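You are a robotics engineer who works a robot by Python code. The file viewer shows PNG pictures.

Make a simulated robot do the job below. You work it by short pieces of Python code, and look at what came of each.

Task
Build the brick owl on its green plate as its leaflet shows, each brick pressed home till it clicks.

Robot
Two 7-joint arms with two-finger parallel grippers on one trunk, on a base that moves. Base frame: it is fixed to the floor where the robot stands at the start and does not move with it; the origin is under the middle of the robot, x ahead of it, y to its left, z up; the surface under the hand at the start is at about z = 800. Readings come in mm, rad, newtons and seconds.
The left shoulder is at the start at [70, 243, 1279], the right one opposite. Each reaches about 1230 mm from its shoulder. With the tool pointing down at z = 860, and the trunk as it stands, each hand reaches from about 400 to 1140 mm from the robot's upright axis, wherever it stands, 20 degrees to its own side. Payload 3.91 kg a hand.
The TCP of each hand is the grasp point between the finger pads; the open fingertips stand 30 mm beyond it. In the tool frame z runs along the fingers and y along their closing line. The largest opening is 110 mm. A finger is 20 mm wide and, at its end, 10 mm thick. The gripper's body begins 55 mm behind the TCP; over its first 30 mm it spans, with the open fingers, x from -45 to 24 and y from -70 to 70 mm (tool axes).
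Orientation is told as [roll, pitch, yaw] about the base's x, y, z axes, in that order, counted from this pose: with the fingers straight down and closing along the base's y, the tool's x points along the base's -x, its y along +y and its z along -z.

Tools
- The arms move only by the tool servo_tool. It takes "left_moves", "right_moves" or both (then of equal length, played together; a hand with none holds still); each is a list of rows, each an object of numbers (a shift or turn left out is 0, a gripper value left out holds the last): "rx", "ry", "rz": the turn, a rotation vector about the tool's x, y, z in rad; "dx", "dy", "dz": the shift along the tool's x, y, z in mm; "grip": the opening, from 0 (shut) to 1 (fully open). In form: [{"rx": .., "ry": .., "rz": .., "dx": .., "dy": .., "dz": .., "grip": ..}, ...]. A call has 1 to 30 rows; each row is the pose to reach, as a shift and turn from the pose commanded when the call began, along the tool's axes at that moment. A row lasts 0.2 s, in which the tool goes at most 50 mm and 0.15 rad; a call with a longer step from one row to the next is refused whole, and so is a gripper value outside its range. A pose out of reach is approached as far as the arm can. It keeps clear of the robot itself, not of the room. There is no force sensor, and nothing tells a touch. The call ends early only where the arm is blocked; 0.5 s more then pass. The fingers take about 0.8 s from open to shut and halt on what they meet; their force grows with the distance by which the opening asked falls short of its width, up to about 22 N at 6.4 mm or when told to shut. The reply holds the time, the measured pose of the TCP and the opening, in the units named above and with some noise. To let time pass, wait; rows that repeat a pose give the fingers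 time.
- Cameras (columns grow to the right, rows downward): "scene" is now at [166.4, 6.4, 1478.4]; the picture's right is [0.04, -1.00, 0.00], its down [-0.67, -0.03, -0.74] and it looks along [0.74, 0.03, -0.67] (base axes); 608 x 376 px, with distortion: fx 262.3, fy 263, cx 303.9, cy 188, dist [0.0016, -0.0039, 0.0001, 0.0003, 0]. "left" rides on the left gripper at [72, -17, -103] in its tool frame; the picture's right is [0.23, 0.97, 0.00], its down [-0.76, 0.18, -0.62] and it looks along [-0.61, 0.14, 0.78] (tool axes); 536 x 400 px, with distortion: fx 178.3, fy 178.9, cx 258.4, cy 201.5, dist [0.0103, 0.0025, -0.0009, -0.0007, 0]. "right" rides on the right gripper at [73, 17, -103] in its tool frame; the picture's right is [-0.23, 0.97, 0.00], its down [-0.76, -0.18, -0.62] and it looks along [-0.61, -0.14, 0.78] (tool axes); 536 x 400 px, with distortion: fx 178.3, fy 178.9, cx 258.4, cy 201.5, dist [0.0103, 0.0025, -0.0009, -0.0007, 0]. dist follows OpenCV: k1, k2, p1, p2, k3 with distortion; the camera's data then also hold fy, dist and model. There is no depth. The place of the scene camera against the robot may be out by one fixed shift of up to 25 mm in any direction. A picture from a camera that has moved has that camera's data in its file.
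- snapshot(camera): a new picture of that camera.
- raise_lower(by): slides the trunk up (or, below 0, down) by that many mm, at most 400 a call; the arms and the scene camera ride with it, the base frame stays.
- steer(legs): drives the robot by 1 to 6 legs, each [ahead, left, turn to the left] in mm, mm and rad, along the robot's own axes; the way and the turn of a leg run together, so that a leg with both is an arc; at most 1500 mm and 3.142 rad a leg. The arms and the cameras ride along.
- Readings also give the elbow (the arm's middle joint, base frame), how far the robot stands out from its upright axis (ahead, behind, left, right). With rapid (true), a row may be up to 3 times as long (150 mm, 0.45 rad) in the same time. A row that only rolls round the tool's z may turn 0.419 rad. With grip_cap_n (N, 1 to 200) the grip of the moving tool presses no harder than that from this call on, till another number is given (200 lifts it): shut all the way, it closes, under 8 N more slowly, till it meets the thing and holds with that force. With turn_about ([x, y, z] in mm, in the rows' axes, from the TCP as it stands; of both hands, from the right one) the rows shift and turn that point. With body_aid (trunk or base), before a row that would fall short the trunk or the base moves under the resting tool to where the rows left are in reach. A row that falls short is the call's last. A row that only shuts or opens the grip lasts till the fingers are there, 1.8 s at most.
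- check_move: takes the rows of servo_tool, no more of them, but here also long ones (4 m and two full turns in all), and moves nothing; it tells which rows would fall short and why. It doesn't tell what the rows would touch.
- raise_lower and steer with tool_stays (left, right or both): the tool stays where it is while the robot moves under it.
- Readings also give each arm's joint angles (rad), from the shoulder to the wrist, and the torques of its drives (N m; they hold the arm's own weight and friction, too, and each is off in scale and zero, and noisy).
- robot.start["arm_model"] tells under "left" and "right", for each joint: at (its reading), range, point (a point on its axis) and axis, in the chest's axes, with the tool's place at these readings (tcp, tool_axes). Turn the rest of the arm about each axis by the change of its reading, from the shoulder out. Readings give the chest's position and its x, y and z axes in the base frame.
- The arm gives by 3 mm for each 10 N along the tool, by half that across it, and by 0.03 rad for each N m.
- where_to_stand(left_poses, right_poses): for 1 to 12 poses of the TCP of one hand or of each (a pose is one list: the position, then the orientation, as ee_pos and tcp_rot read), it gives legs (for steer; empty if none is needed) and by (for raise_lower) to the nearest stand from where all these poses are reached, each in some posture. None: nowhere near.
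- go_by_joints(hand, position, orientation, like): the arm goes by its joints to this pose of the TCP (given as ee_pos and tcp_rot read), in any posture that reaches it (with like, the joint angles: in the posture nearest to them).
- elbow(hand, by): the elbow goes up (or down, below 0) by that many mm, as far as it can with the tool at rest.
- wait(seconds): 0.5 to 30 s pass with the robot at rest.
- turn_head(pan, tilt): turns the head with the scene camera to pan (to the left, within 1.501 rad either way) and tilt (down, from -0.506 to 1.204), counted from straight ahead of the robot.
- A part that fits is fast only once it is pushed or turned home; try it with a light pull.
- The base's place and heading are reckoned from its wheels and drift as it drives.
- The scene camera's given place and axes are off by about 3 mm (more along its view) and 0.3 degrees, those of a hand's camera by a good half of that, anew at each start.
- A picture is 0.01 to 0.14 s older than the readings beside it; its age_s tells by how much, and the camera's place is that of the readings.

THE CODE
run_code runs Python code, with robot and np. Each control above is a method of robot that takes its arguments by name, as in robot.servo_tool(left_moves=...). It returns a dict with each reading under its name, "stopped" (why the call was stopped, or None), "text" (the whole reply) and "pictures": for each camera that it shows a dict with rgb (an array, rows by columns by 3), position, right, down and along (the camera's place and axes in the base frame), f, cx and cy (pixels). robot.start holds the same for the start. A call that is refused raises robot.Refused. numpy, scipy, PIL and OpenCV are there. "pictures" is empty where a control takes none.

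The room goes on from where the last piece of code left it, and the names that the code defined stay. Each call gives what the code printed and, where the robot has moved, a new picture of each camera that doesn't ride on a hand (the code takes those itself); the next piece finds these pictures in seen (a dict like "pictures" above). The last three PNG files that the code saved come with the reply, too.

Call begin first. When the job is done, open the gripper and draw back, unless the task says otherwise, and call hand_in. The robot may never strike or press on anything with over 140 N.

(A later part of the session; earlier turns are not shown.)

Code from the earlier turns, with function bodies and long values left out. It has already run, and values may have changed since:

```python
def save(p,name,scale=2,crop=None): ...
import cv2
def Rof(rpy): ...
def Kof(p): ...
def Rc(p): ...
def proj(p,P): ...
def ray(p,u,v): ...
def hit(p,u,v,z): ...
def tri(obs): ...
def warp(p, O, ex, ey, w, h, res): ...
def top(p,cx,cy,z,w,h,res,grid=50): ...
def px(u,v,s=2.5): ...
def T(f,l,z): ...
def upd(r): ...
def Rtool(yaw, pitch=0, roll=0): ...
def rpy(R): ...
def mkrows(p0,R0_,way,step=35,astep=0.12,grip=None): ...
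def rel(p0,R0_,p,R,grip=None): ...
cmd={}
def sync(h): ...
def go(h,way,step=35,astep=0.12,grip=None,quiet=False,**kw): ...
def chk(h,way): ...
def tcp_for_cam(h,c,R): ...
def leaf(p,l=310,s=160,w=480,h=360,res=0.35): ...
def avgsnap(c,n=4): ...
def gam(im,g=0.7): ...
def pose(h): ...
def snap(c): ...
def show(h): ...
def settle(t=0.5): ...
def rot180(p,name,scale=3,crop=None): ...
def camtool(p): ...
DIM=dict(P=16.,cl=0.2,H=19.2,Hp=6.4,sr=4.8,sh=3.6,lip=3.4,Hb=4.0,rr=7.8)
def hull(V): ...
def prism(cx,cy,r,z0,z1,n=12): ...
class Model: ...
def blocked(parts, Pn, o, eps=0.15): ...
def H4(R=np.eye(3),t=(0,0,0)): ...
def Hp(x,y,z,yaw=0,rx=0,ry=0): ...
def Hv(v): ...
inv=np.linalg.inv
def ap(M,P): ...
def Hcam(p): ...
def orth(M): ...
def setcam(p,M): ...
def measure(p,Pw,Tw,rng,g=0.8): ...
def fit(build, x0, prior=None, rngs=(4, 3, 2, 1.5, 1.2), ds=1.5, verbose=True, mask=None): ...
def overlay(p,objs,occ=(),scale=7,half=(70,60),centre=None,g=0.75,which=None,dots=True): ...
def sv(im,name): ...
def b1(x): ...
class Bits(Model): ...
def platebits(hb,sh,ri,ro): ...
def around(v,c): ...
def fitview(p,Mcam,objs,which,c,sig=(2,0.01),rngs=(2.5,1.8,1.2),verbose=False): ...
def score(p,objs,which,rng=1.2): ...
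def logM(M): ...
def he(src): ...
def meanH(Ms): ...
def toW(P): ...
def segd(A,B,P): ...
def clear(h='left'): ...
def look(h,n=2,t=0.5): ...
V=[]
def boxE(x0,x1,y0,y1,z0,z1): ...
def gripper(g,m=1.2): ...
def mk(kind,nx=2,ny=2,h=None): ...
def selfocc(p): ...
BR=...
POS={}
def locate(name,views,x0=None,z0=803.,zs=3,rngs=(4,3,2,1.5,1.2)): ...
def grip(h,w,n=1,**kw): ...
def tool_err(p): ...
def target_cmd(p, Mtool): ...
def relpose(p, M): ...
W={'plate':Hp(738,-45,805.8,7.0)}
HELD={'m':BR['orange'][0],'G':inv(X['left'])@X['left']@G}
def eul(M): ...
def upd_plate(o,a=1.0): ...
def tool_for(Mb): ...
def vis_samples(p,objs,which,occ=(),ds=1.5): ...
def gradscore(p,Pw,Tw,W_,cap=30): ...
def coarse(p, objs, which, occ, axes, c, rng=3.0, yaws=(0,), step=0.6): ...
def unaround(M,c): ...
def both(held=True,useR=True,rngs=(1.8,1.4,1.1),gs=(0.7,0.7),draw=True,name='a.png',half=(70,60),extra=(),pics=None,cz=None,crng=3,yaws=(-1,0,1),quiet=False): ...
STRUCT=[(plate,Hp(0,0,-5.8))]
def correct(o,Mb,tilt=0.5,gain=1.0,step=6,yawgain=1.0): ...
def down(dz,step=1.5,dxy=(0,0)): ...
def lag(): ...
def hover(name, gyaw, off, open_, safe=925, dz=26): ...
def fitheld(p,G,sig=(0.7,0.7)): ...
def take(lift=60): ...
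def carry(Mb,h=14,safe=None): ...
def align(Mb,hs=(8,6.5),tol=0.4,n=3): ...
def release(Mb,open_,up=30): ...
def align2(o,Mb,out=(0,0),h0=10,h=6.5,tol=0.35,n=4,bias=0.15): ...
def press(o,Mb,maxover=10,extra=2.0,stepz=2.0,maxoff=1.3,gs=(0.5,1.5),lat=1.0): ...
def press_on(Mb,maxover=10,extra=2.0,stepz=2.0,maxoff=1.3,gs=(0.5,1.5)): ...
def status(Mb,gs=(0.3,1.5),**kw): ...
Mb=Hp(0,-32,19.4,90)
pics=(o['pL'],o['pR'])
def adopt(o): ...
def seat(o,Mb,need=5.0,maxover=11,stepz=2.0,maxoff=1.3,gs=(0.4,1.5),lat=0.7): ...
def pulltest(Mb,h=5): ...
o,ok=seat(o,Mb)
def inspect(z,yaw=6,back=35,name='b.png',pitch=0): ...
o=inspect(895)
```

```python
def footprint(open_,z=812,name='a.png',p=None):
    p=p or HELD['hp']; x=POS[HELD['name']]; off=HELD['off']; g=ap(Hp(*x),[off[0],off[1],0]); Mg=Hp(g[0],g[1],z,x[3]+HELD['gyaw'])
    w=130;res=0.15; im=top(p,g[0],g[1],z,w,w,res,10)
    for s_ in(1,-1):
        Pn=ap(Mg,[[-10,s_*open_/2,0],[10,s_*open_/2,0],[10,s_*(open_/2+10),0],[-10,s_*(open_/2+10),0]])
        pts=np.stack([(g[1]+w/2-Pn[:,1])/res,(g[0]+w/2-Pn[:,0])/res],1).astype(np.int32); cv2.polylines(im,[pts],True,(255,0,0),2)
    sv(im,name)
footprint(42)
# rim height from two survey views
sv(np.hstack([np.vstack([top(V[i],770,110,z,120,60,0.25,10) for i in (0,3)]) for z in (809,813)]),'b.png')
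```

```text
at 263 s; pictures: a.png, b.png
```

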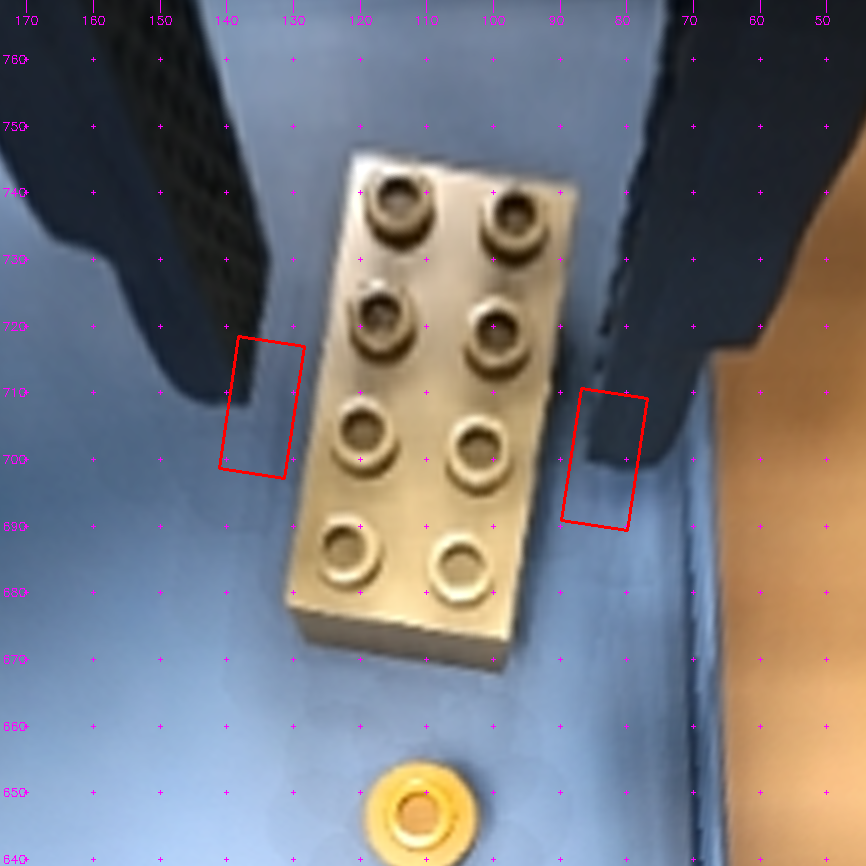

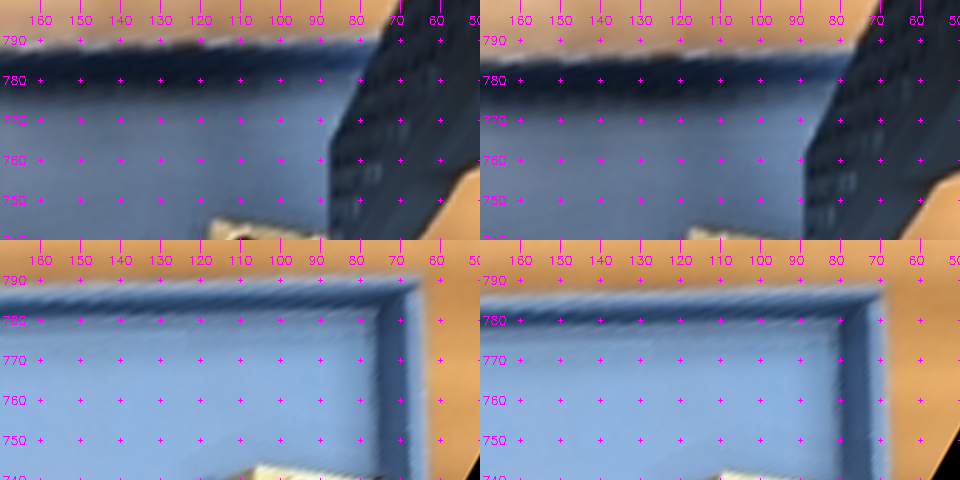

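```python
take()
Mb=Hp(0,0,38.7)
carry(Mb,h=16)
o=both(gs=(1.5,0.6),draw=False); adopt(o)
o=align2(o,Mb,h0=9)
```

```text
tan [704.3 109.6 802.8  81.3]
left pos [704.6 109.  838.8] rot [ 0.11  0.11 -8.71] grip 30.7 elb [ 428.  520. 1142.] q [ 0.87  0.6  -1.39  1.66  0.97 -1.39  0.91] | cmd-meas [ 1.2 -0.9  2.3] [-0.3   0.15  0.11]
tan [704.2 108.7 804.3  81. ]
in hand [-0.13 -0.62 -4.19 -0.18  0.13 89.75]
after lift [ 0.05 -0.15 -0.03] [-0.67 -0.15 -0.05] grip 30.7
left pos [738.5 -43.9 893.1] rot [  0.11   0.29 -83.94] grip 30.7 elb [ 528.  404. 1195.] q [ 1.08  0.37 -1.57  1.54  1.1  -1.39 -0.25] | cmd-meas [ 0.4 -1.3  1.6] [-0.11 -0.03  0.07]
plate [738.8 -44.7 805.9   5.9] tip [ -0.7   0.3  57.2   0.1   0.3 -89.9] dR [ 0.1  0.6 -0.3] [-0.  -0.1  0. ]
   BRICK [-1.36  0.49 53.37 -0.41  0.08 -0.13] dG [-0.05  0.05  0.32] [-0.53  0.03 -0.01]
plate [738.9 -45.2 806.1   6. ] tip [  1.1  -0.6  50.3   0.1   0.3 -89.9] dR [-0.  -0.2  0. ] [-0. -0. -0.]
   BRICK [ 0.51 -0.54 46.17 -0.55 -0.13 -0.22] dG [ 0.07 -0.12 -0.24] [-0.12 -0.19 -0.03]
plate [738.8 -45.4 805.8   6. ] tip [  0.2  -0.3  48.6   0.1   0.8 -89.4] dR [-0.1 -0.2  0. ] [-0. -0.  0.]
   BRICK [-0.44 -0.24 44.61 -0.15 -0.04  0.29] dG [ 0.01 -0.12 -0.16] [-0.22 -0.07 -0.02]
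plate [738.7 -45.1 806.1   6. ] tip [  1.4   0.5  49.2   0.1   0.9 -90. ] dR [-0.  -0.2  0.1] [-0. -0. -0.]
   BRICK [ 0.75  0.6  45.1   0.01 -0.1  -0.21] dG [ 0.06 -0.14 -0.2 ] [-0.19 -0.17  0.02]
plate [738.7 -45.1 806.    6. ] tip [  1.4   0.5  49.1   0.1   0.9 -90. ] dR [-0.1 -0.2  0.1] [-0. -0. -0.]
   BRICK [ 0.79  0.65 45.04  0.   -0.1  -0.21] dG [ 0.06 -0.14 -0.2 ] [-0.2  -0.16  0.01]
plate [738.1 -46.  806.5   6.1] tip [  0.4  -0.2  49.6   0.1   0.9 -89.5] dR [-0.1 -0.3  0.1] [-0. -0. -0.]
   BRICK [-0.2  -0.04 45.5   0.   -0.06  0.21] dG [ 0.02 -0.12 -0.22] [-0.14 -0.15 -0.01]
error in target frame [-0.2  -0.04  6.8   0.   -0.06  0.21] (array([ 0.6, -0.5,  2.7]), [47.64, 0.32, 16.01, 6.6, -0.34, -0.38, -0.13])
at 283 s; pictures: scene, b.png, a.png
```

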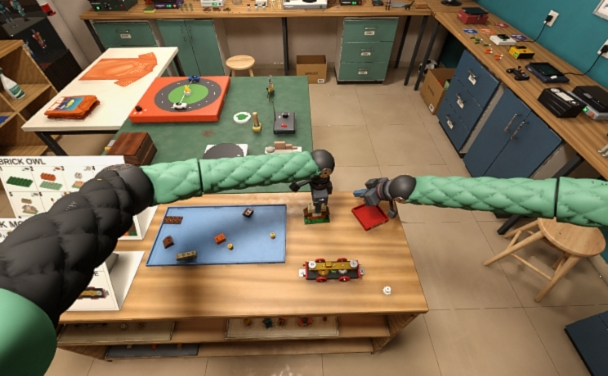

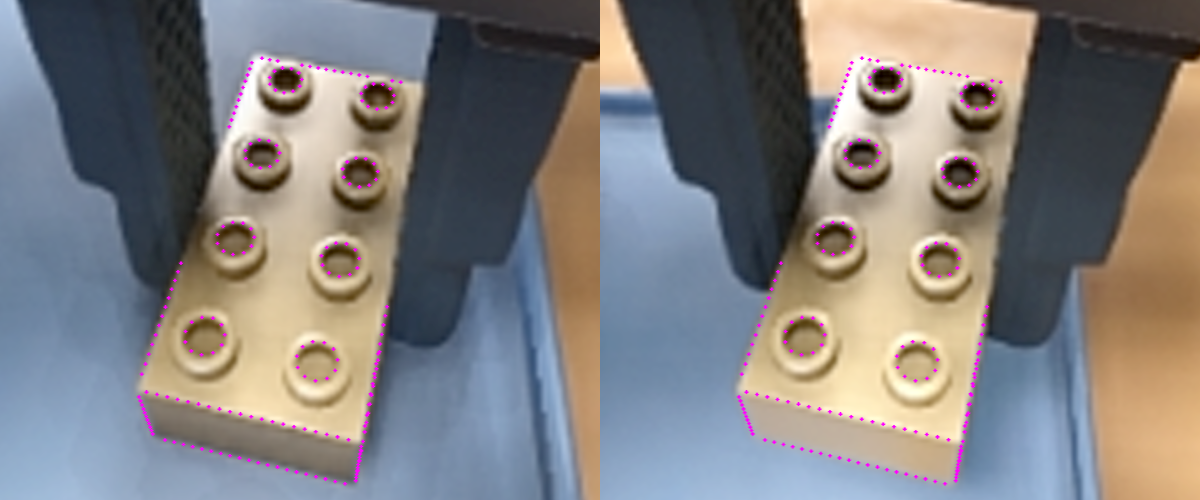

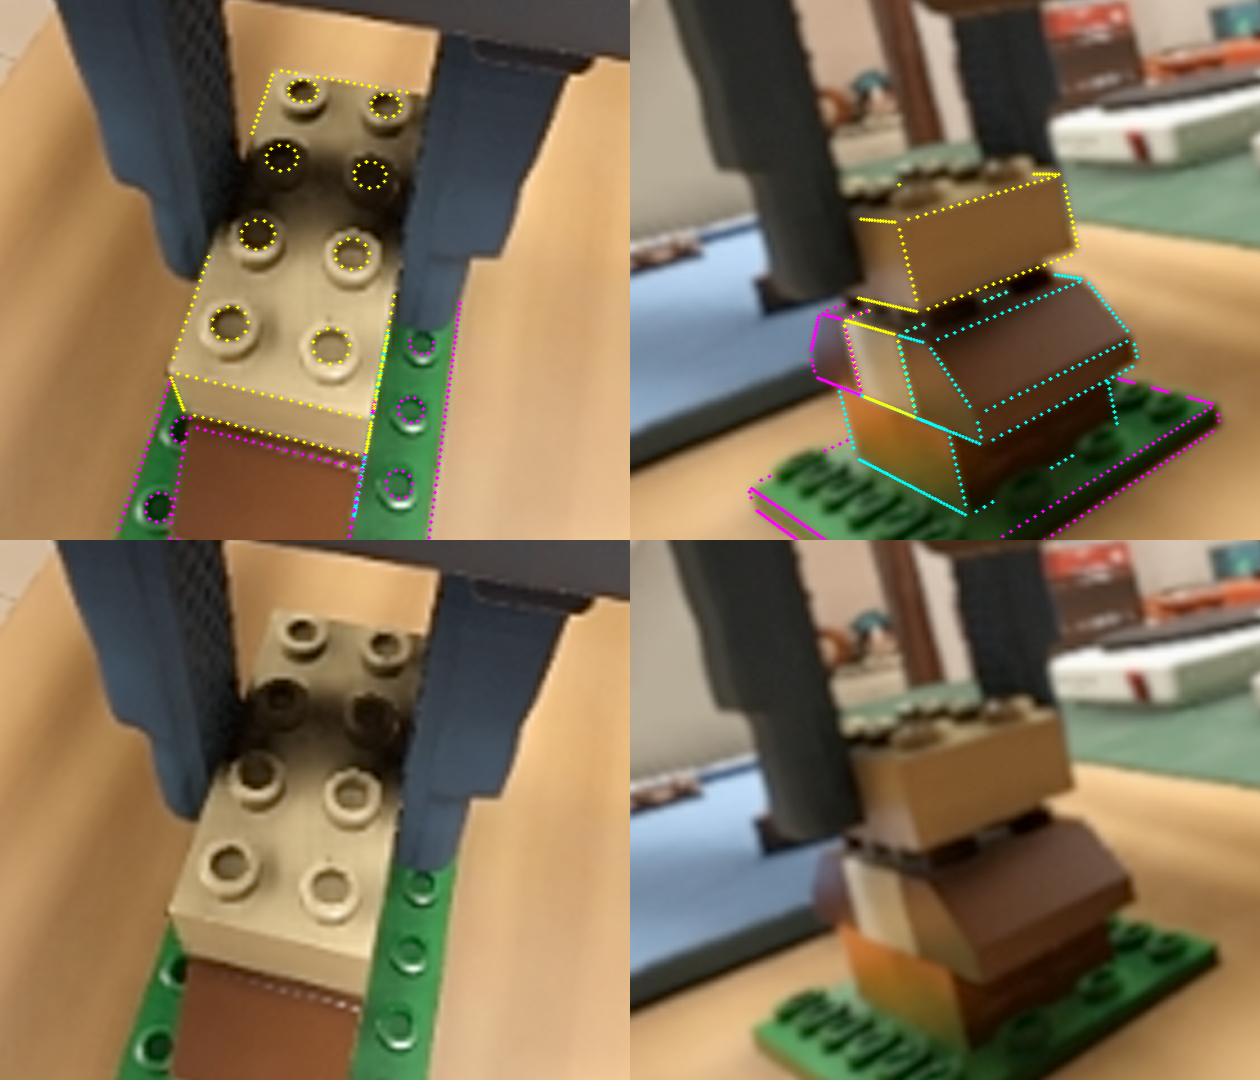

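```python
o,ok=seat(o,Mb,need=8,maxover=12)
if ok: print(pulltest(Mb))
```

```text
brick [-0.67  0.08  4.06 -0.06 -0.06  0.24] overtravel 0.6 dG [ 0.  -0.1 -0.2] [-0.2 -0.2 -0. ] plate [738.  -44.2   6. ] tipz 46.8
brick [-0.25 -0.11  3.36 -0.09 -0.11 -0.07] overtravel 1.9 dG [ 0.  -0.1 -0.1] [-0.2 -0.2 -0. ] plate [738.8 -45.    6.4] tipz 46.0
brick [-0.26 -0.11  3.2  -0.14 -0.25 -0.05] overtravel 3.7 dG [ 0.  -0.1 -0.1] [-0.2 -0.2  0. ] plate [738.5 -45.5   6.4] tipz 45.8
brick [-0.23 -0.12  3.13 -0.14 -0.31 -0.05] overtravel 5.6 dG [ 0.1 -0.1 -0.1] [-0.2 -0.3  0.1] plate [738.5 -45.5   6.4] tipz 45.8
brick [-0.2  -0.16  2.84 -0.12 -0.22 -0.07] overtravel 7.3 dG [ 0.  -0.1 -0.1] [-0.2 -0.2  0. ] plate [738.4 -45.5   6.4] tipz 45.5
brick [-0.2  -0.13  2.66 -0.04 -0.05 -0.04] overtravel 9.2 dG [ 0.  -0.1 -0. ] [-0.2 -0.1  0. ] plate [739.1 -45.5   6.4] tipz 45.3
brick [-0.16 -0.02  0.44  0.01 -0.1   0.01] overtravel 8.9 dG [ 0.  -0.  -0.1] [-0.1 -0.2  0.1] plate [738.3 -45.7   6.3] tipz 43.1
brick [-0.14 -0.05  0.22 -0.21 -0.   -0.03] overtravel 10.7 dG [ 0.  -0.1  0.2] [-0.4 -0.1  0.1] plate [738.7 -45.2   6.3] tipz 42.6
HOME
pull test: brick in target frame [-0.12 -0.01  0.39 -0.16 -0.12  0.01] plate lifted 4.9
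True
at 300 s; pictures: scene, a.png, b.png
```

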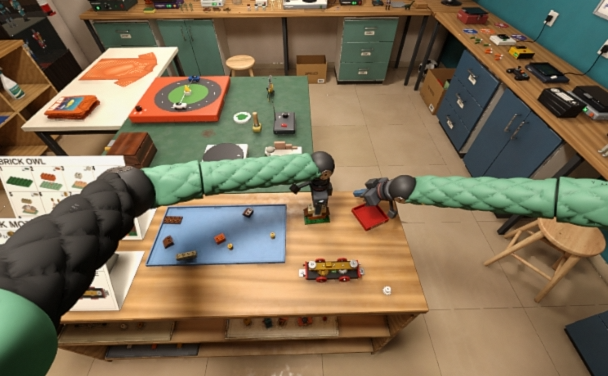

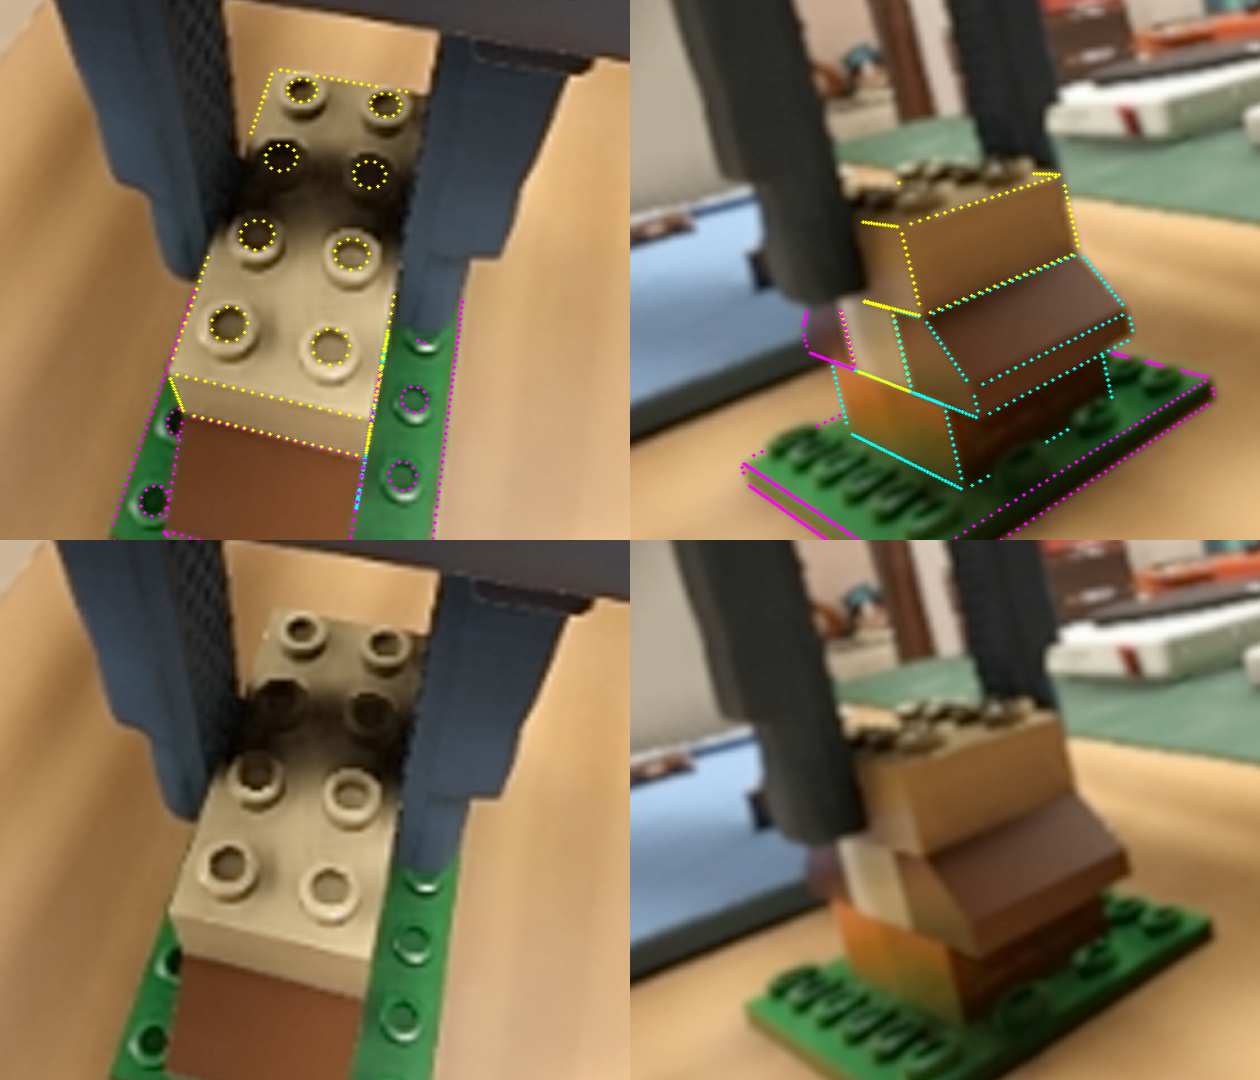

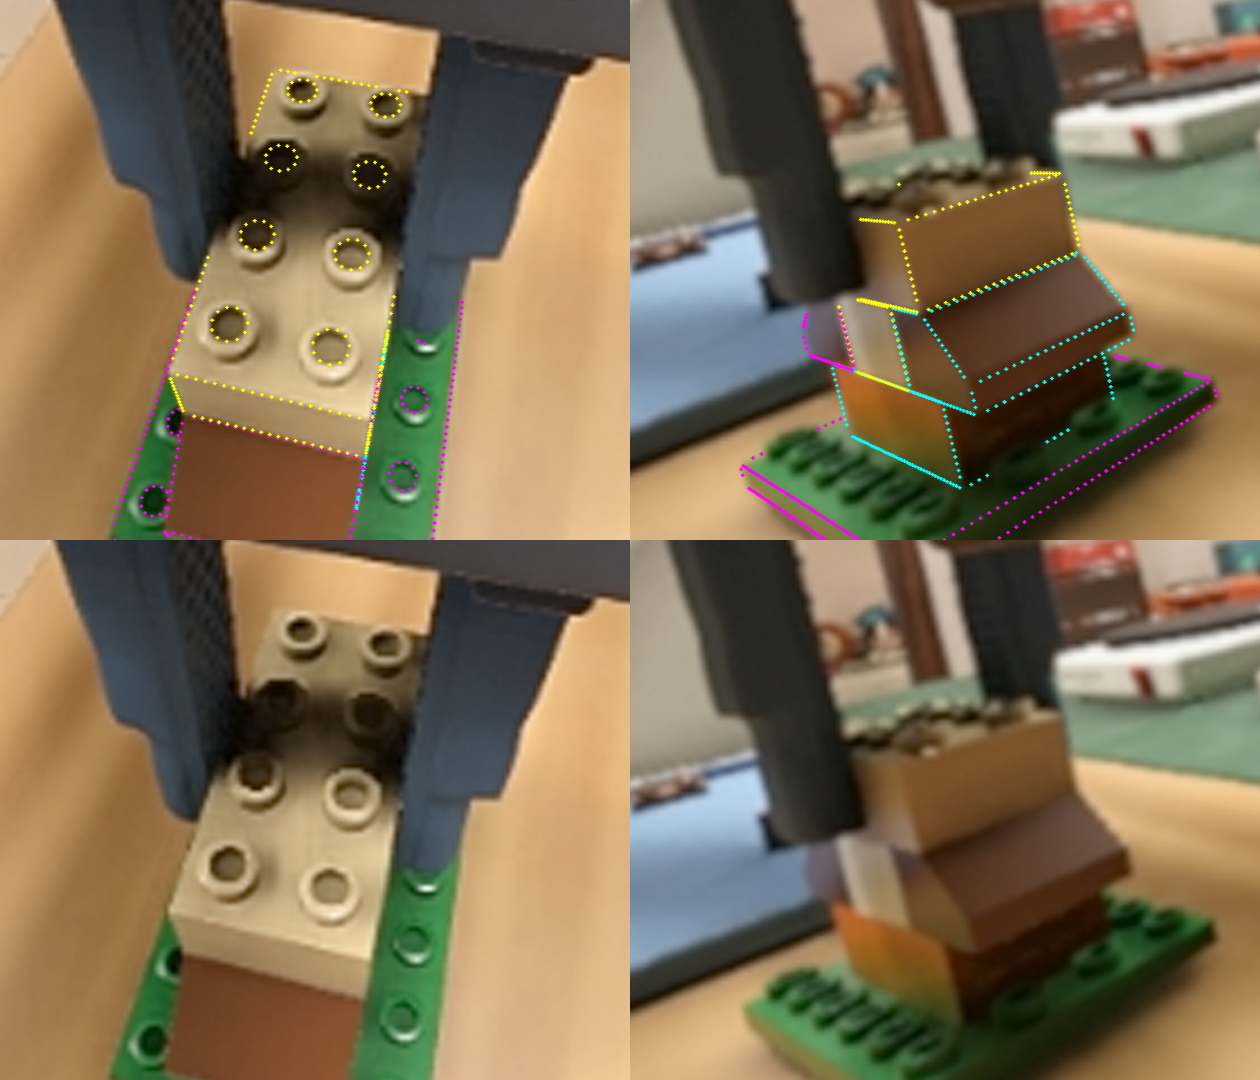

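```python
release(Mb,46,up=35)
POS['e1']=np.array([646,110.5,804,-20.]);POS['e2']=np.array([601.4,253.5,804,-20.])
hover('e1',0,(0,0,7.5),30)
```

```text
plate [738.1 -45.4 806.    6.2] tip [ -0.1   0.1  78.7  -0.1   0.9 -89.7] dR [1.  0.3 1.7] [ 0.1  0.  -0.3]
left pos [646.9 112.2 865.8] rot [  0.23   0.4  -20.17] grip 29.9 elb [ 416.  552. 1159.] q [ 0.87  0.67 -1.43  1.83  0.96 -1.42  0.81] | cmd-meas [-0.9 -1.7  1.7] [-0.35 -0.3   0.17]
{'fore': 91, 'hand': 372, 'cam': 401}
e1 [646.6 110.7 803.3 -20. ]
at 310 s; pictures: scene, a.png
```

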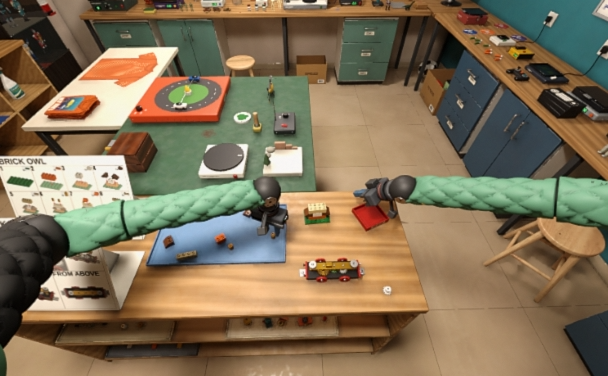

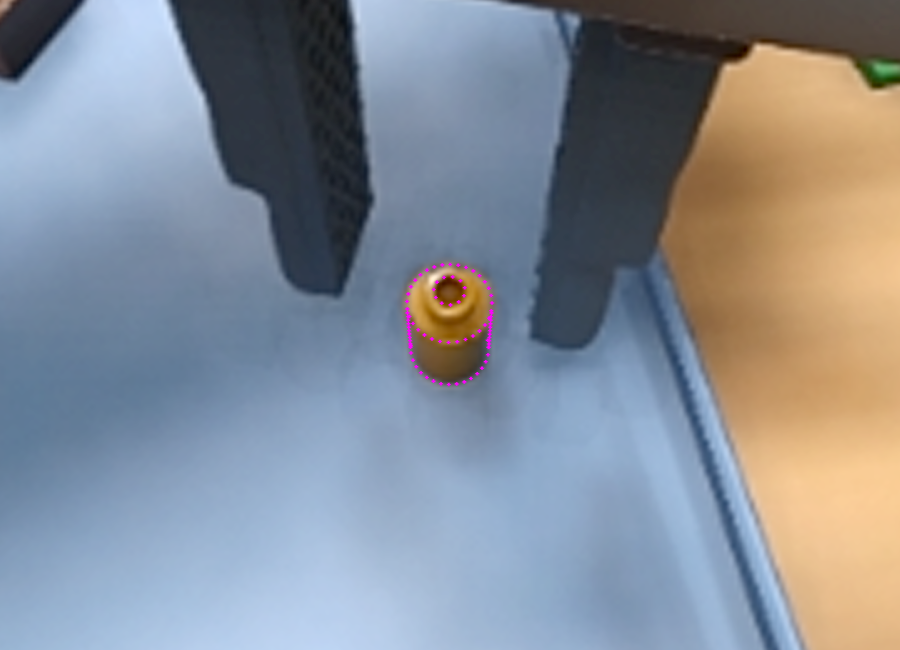

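```python
take()
Mb=Hp(-8,24,58.0,-90)
carry(Mb,h=16)
o=both(gs=(1.5,0.6),half=(55,48)); adopt(o)
```

```text
e1 [646.4 110.8 802.7 -20. ]
left pos [646.3 110.6 840.6] rot [  0.11  -0.17 -19.82] grip 14.5 elb [ 412.  546. 1144.] q [ 0.85  0.66 -1.44  1.79  0.94 -1.39  0.81] | cmd-meas [ 0.2 -1.7  1.2] [-0.34  0.29 -0.11]
e1 [646.  109.6 803.6 -20. ]
in hand [ 0.62 -0.62 -7.01 -0.08  0.11 -0.17]
after lift [ 0.07  0.02 -0.1 ] [-0.04 -0.08  0.  ] grip 14.5
left pos [726.5 -19.4 915.5] rot [ -0.17   0.   -83.77] grip 14.5 elb [ 518.  435. 1201.] q [ 1.08  0.43 -1.54  1.62  1.1  -1.42 -0.24] | cmd-meas [ 1.5 -2.3  1.3] [-0.08 -0.27  0.18]
plate [737.1 -45.6 805.4   6.2] tip [ -8.4  26.8  79.3  -0.2  -0.  -89.9] dR [ 0.1  0.2 -0. ] [ 0.1 -0.   0.1]
   BRICK [ -9.12  27.01  73.54  -0.28  -0.04 -90.11] dG [-0.79 -0.08  1.27] [-0.03 -0.15 -0.  ]
at 321 s; pictures: scene, b.png, a.png
```

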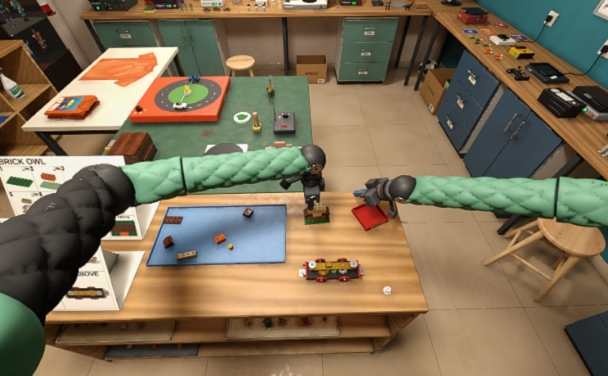

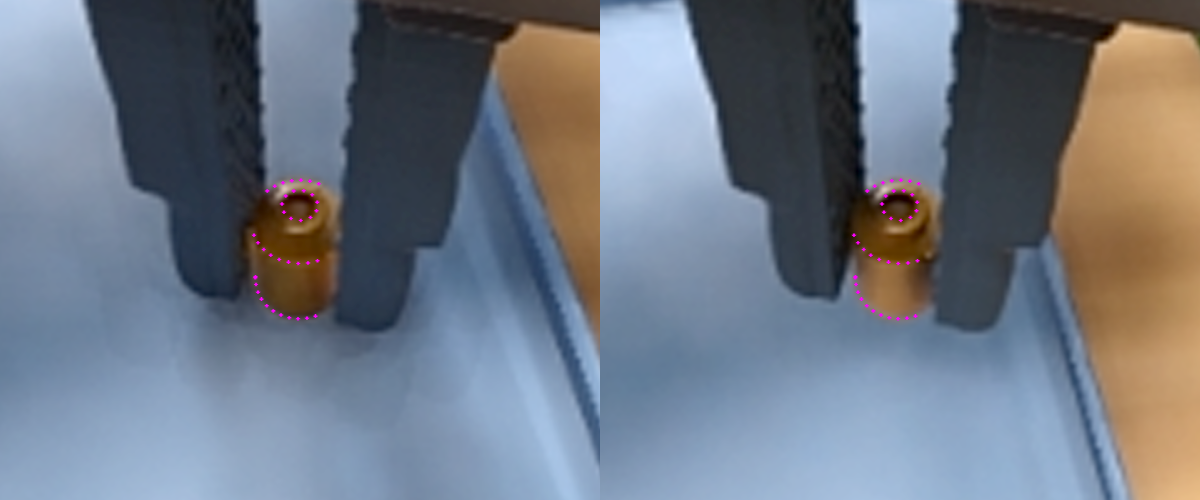

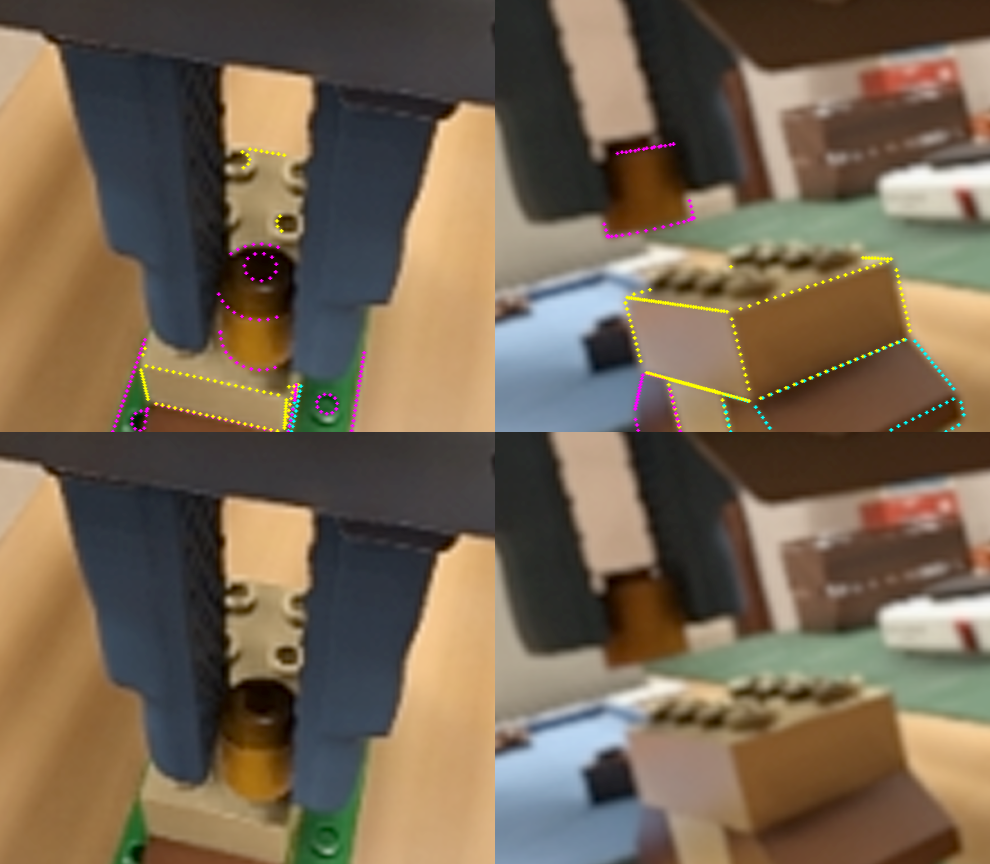

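```python
o=align2(o,Mb,h0=9)
```

```text
plate [737.7 -46.4 805.5   6.1] tip [ -6.7  22.9  72.8   0.    0.  -89.6] dR [-0.  0.  0.] [ 0.1 -0.   0.1]
   BRICK [ -7.44  23.37  67.23  -0.06  -0.05 -89.76] dG [-0.25 -0.02  0.13] [ 0.05 -0.04  0.  ]
plate [737.  -45.9 805.4   6.2] tip [ -6.5  23.1  70.2   0.    0.  -89.7] dR [-0.  0. -0.] [ 0.  -0.1  0. ]
   BRICK [ -7.27  23.56  64.58  -0.07  -0.04 -89.85] dG [-0.26 -0.09  0.14] [-0.01 -0.04 -0.  ]
plate [738.1 -45.5 805.8   6.1] tip [ -7.8  23.5  69.5  -0.    0.1 -90.1] dR [-0.1  0.   0. ] [ 0.1 -0.   0. ]
   BRICK [ -8.4   23.72  63.89  -0.12  -0.01 -90.27] dG [-0.07  0.1   0.09] [ 0.   -0.07 -0.  ]
plate [737.9 -45.4 806.1   6.1] tip [ -7.4  23.9  70.    0.2   0.1 -89.8] dR [-0.1  0.   0. ] [ 0.1 -0.   0. ]
   BRICK [ -8.03  24.06  64.37   0.03   0.01 -89.98] dG [-0.02  0.09  0.14] [-0.02 -0.05 -0.  ]
error in target frame [-0.06 -0.03  6.37  0.03  0.01  0.02] (array([ 0.8, -2.5,  1.5]), [48.41, 0.87, 16.57, 7.12, -0.27, -0.27, -0.13])
at 329 s; pictures: scene, a.png
```

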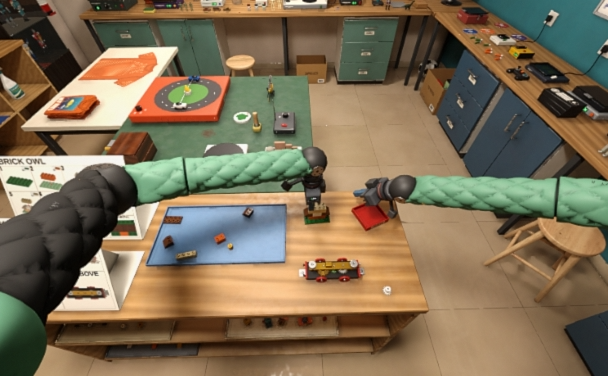

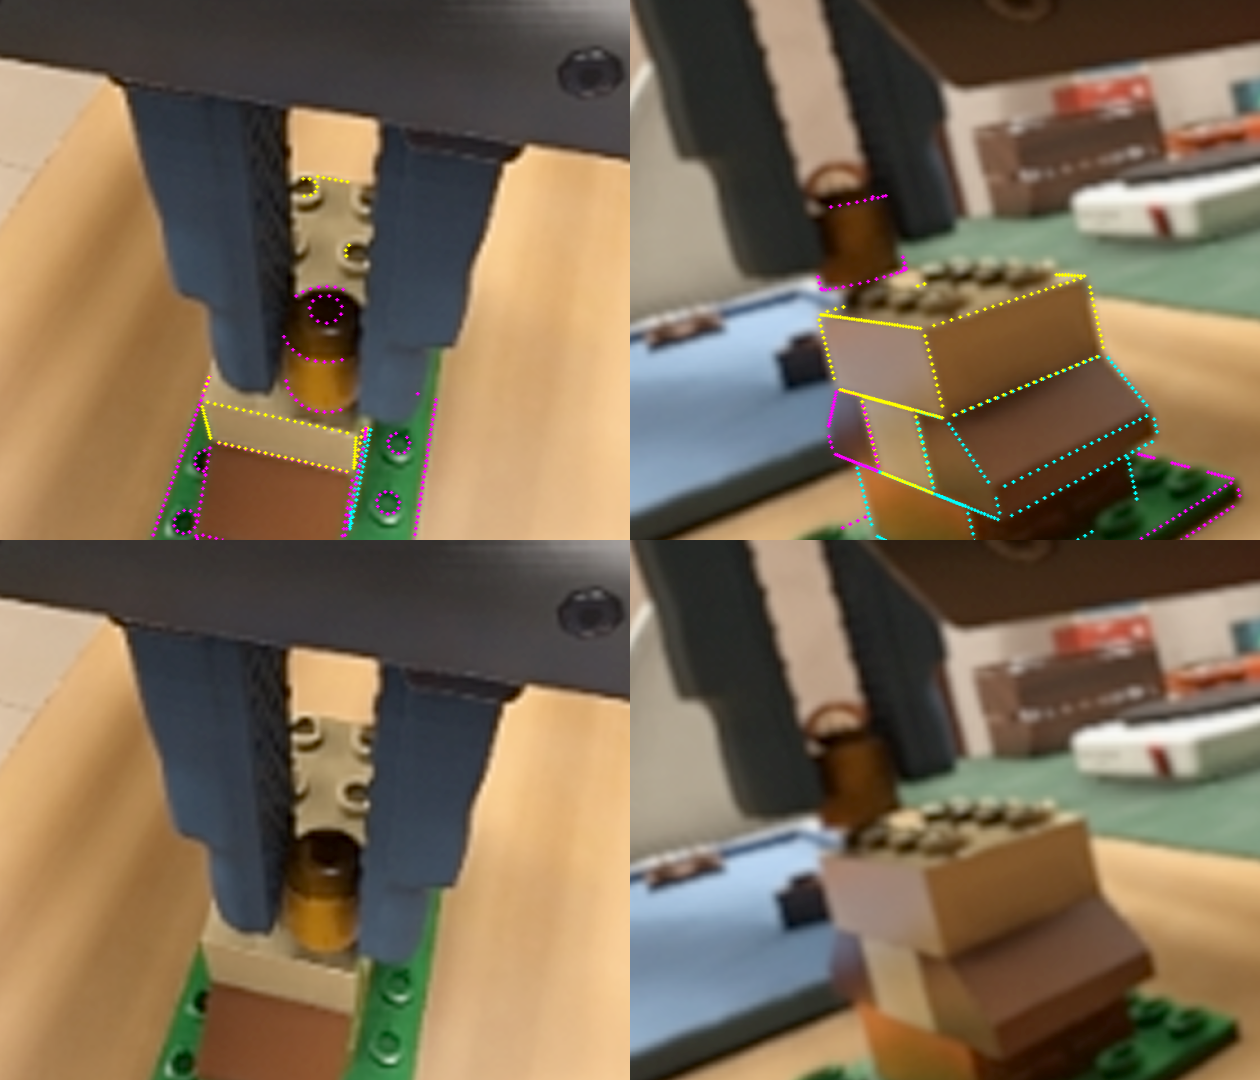

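```python
o,ok=seat(o,Mb,need=3.5,maxover=7,stepz=1.5)
if ok: print(pulltest(Mb,h=4))
```

```text
brick [-0.33 -0.03  3.7   0.18 -0.3   0.02] overtravel 0.2 dG [0. 0. 0.] [ 0.1 -0.3  0. ] plate [737.1 -46.    6.1] tipz 67.4
brick [-0.28  0.02  3.07 -0.02 -0.06  0.05] overtravel 1.1 dG [ 0.  0. -0.] [-0.1 -0.1 -0. ] plate [737.1 -46.    6.1] tipz 66.9
brick [-0.39 -0.04  1.82 -0.    0.13  0.04] overtravel 1.3 dG [-0.  0. -0.] [-0.   0.1  0. ] plate [737.5 -46.2   6. ] tipz 65.6
brick [-0.23 -0.02  0.21  0.22 -0.03 -0.1 ] overtravel 1.2 dG [-0.  0. -0.] [ 0.2 -0.1  0. ] plate [737.2 -46.3   6.2] tipz 64.0
brick [-0.26 -0.03  0.25  0.12  0.   -0.09] overtravel 2.7 dG [-0.  0.  0.] [ 0.1 -0.1 -0. ] plate [737.2 -46.3   6.2] tipz 64.0
brick [-0.19  0.01  0.08  0.18  0.11 -0.1 ] overtravel 4.1 dG [-0.   0.1 -0. ] [0.1 0.  0. ] plate [737.2 -46.3   6.2] tipz 63.9
HOME
pull test: brick in target frame [-0.08  0.1   0.03  0.09  0.09 -0.13] plate lifted 3.2
True
at 341 s; pictures: scene, a.png, b.png
```

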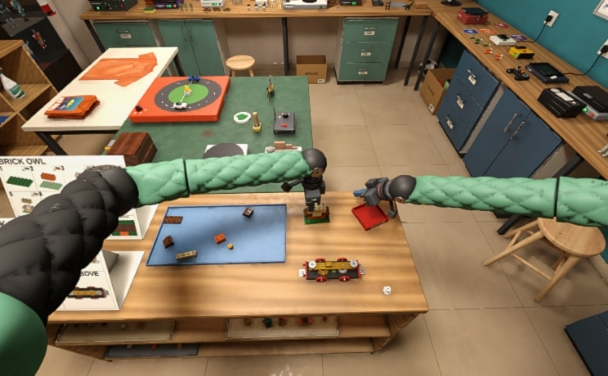

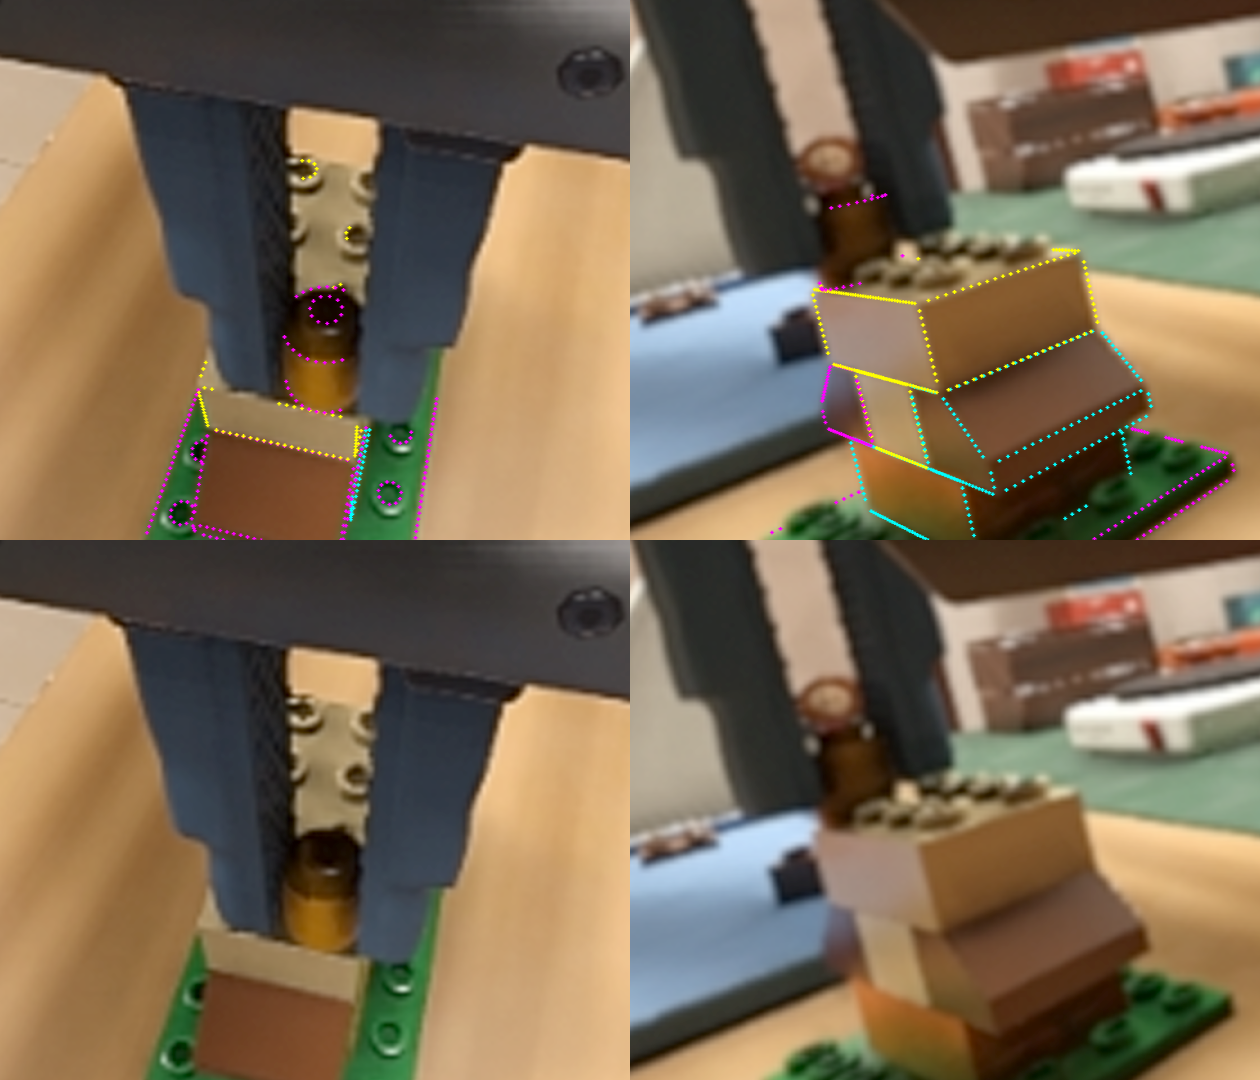

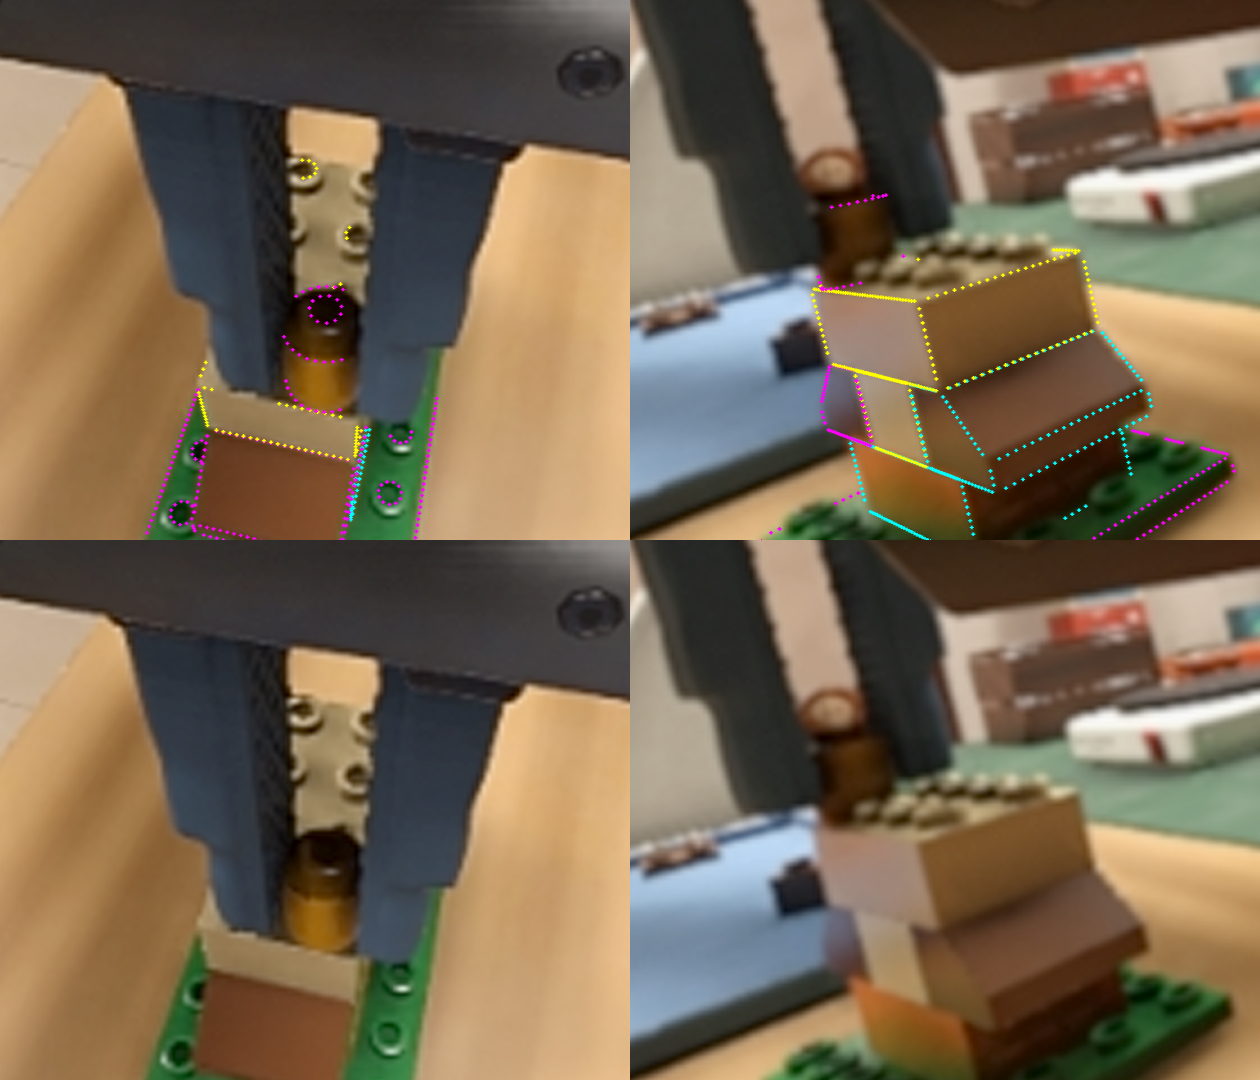

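```python
release(Mb,30,up=35)
p,R=cmd['right']; go('right',[(p+[0,0,32],R)],step=10)
o=both(held=False,draw=False); upd_plate(o)
POS['e2'][3]=25
hover('e2',0,(0,0,7.5),30,safe=945)
```

```text
plate [737.8 -46.  805.9   6.3] tip [ -7.1  23.5  96.8   0.1   0.2 -90. ] dR [-0.1 -0.3  0. ] [ 0.1 -0.  -0.1]
right pos [ 786.8 -207.9  915.3] rot [ -0.06 -46.01  47.27] grip 0.0 elb [ 408. -643. 1298.] q [ 1.19  0.9  -1.82  1.74 -2.29  0.31 -2.71] | cmd-meas [ 0.7  0.6 -2.3] [ 0.02  0.03 -0.23]
plate [737.9 -46.  805.9   6.3] tip [ -7.   23.4  96.7   0.1   0.2 -90. ] dR [-0.8  0.1 -0.4] [0.1 0.2 0.1]
left pos [600.4 255.7 864.4] rot [ 0.11  0.06 24.98] grip 29.9 elb [ 311.  652. 1177.] q [ 0.73  0.92 -1.3   1.95  0.95 -1.37  1.46] | cmd-meas [ 1.  -2.2  3.1] [-0.08 -0.1   0.02]
{'fore': 92, 'hand': 221, 'cam': 308}
e2 [602.6 252.6 803.   25. ]
at 354 s; pictures: scene, a.png
```

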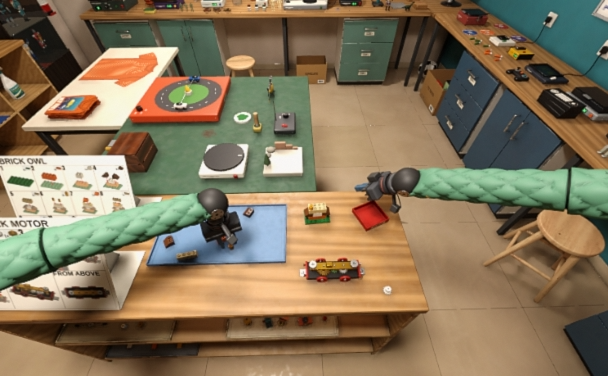

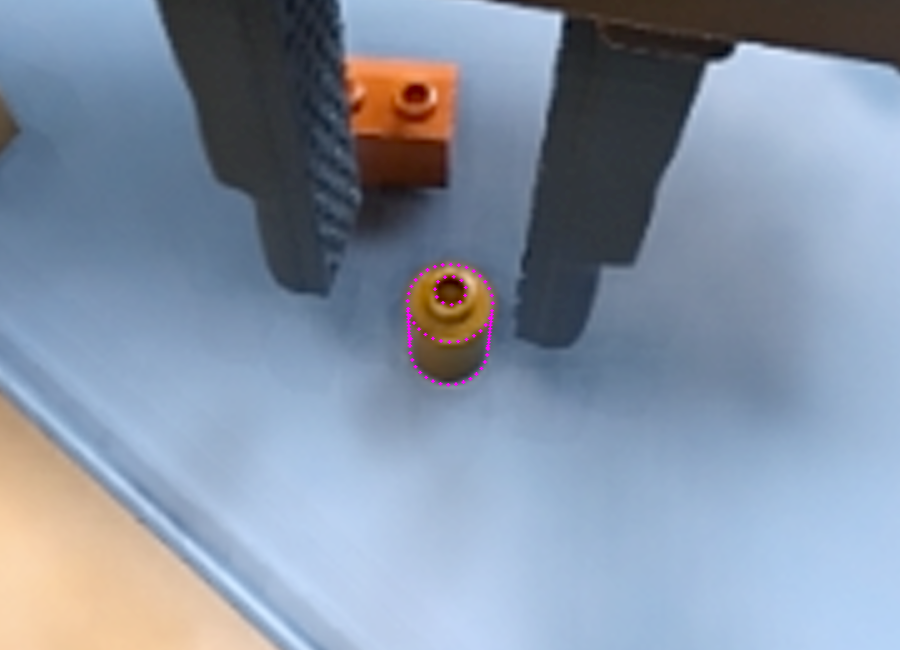

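```python
take()
Mb=Hp(-8,-24,58.0,-90)
carry(Mb,h=16)
o=both(gs=(1.5,0.6),draw=False); adopt(o)
o=align2(o,Mb,h0=9)
```

```text
e2 [602.4 252.4 803.3  25. ]
left pos [603.4 253.6 841.2] rot [-0.23  0.   24.87] grip 14.5 elb [ 313.  647. 1168.] q [ 0.7   0.9  -1.3   1.91  0.92 -1.34  1.44] | cmd-meas [ 0.6 -2.   1.5] [-0.13 -0.15  0.18]
e2 [602.6 252.4 803.6  25. ]
in hand [-0.63 -0.77 -6.59  0.2   0.03  0.14]
after lift [0.   0.32 0.02] [0.07 0.03 0.  ] grip 14.5
left pos [732.4 -71.  913.5] rot [ -0.11   0.4  -83.71] grip 14.5 elb [ 531.  387. 1199.] q [ 1.09  0.34 -1.55  1.55  1.11 -1.43 -0.22] | cmd-meas [ 1.1 -0.2  2.9] [-0.44  0.03 -0.11]
plate [737.6 -45.8 805.5   6.2] tip [ -8.1 -24.6  77.5  -0.1   0.4 -90. ] dR [-0.  -0.  -0.1] [0.1 0.  0. ]
   BRICK [ -9.04 -22.94  71.98   0.11   0.43 -89.84] dG [-1.01 -0.21  1.09] [-0.01 -0.02  0.  ]
plate [738.  -45.3 806.    6.2] tip [ -7.2 -26.2  73.2  -0.1  -0.1 -89.9] dR [0. 0. 0.] [ 0.1 -0.   0. ]
   BRICK [ -8.07 -24.61  67.54   0.05   0.02 -89.79] dG [ 0.    0.15 -0.14] [0.01 0.07 0.  ]
plate [737.6 -45.8 805.8   6.2] tip [ -6.6 -24.7  70.5  -0.3   0.  -90.4] dR [ 0. -0.  0.] [0. 0. 0.]
   BRICK [ -7.57 -23.07  64.96  -0.07   0.04 -90.27] dG [ 0.  0. -0.] [ 0.  0. -0.]
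plate [736.8 -45.5 805.6   6.3] tip [ -6.7 -25.8  69.5  -0.3   0.  -90.4] dR [0.  0.  0.1] [ 0.1  0.  -0. ]
   BRICK [ -7.65 -24.45  63.73  -0.02   0.07 -90.27] dG [ 0.25  0.08 -0.32] [0.08 0.02 0.  ]
plate [737.4 -45.2 805.8   6.2] tip [ -7.6 -25.6  70.2  -0.2   0.1 -89.9] dR [ 0.  -0.   0.1] [ 0.1 -0.   0. ]
   BRICK [ -8.65 -24.33  64.23  -0.05   0.22 -89.78] dG [ 0.38 -0.03 -0.44] [0.01 0.09 0.  ]
plate [738.7 -45.  806.    6.2] tip [ -6.5 -25.7  70.5  -0.3   0.1 -89.9] dR [ 0.  -0.   0.2] [ 0.1  0.  -0. ]
   BRICK [ -7.53 -24.28  64.61  -0.19   0.2  -89.76] dG [ 0.22 -0.01 -0.38] [-0.08  0.1   0.  ]
error in target frame [ 0.28  0.47  6.61 -0.19  0.2   0.24] (array([-1.2, -0.5,  2.5]), [48.34, -0.37, 15.06, 6.89, -0.08, -0.28, -0.11])
at 375 s; pictures: scene, b.png, a.png
```

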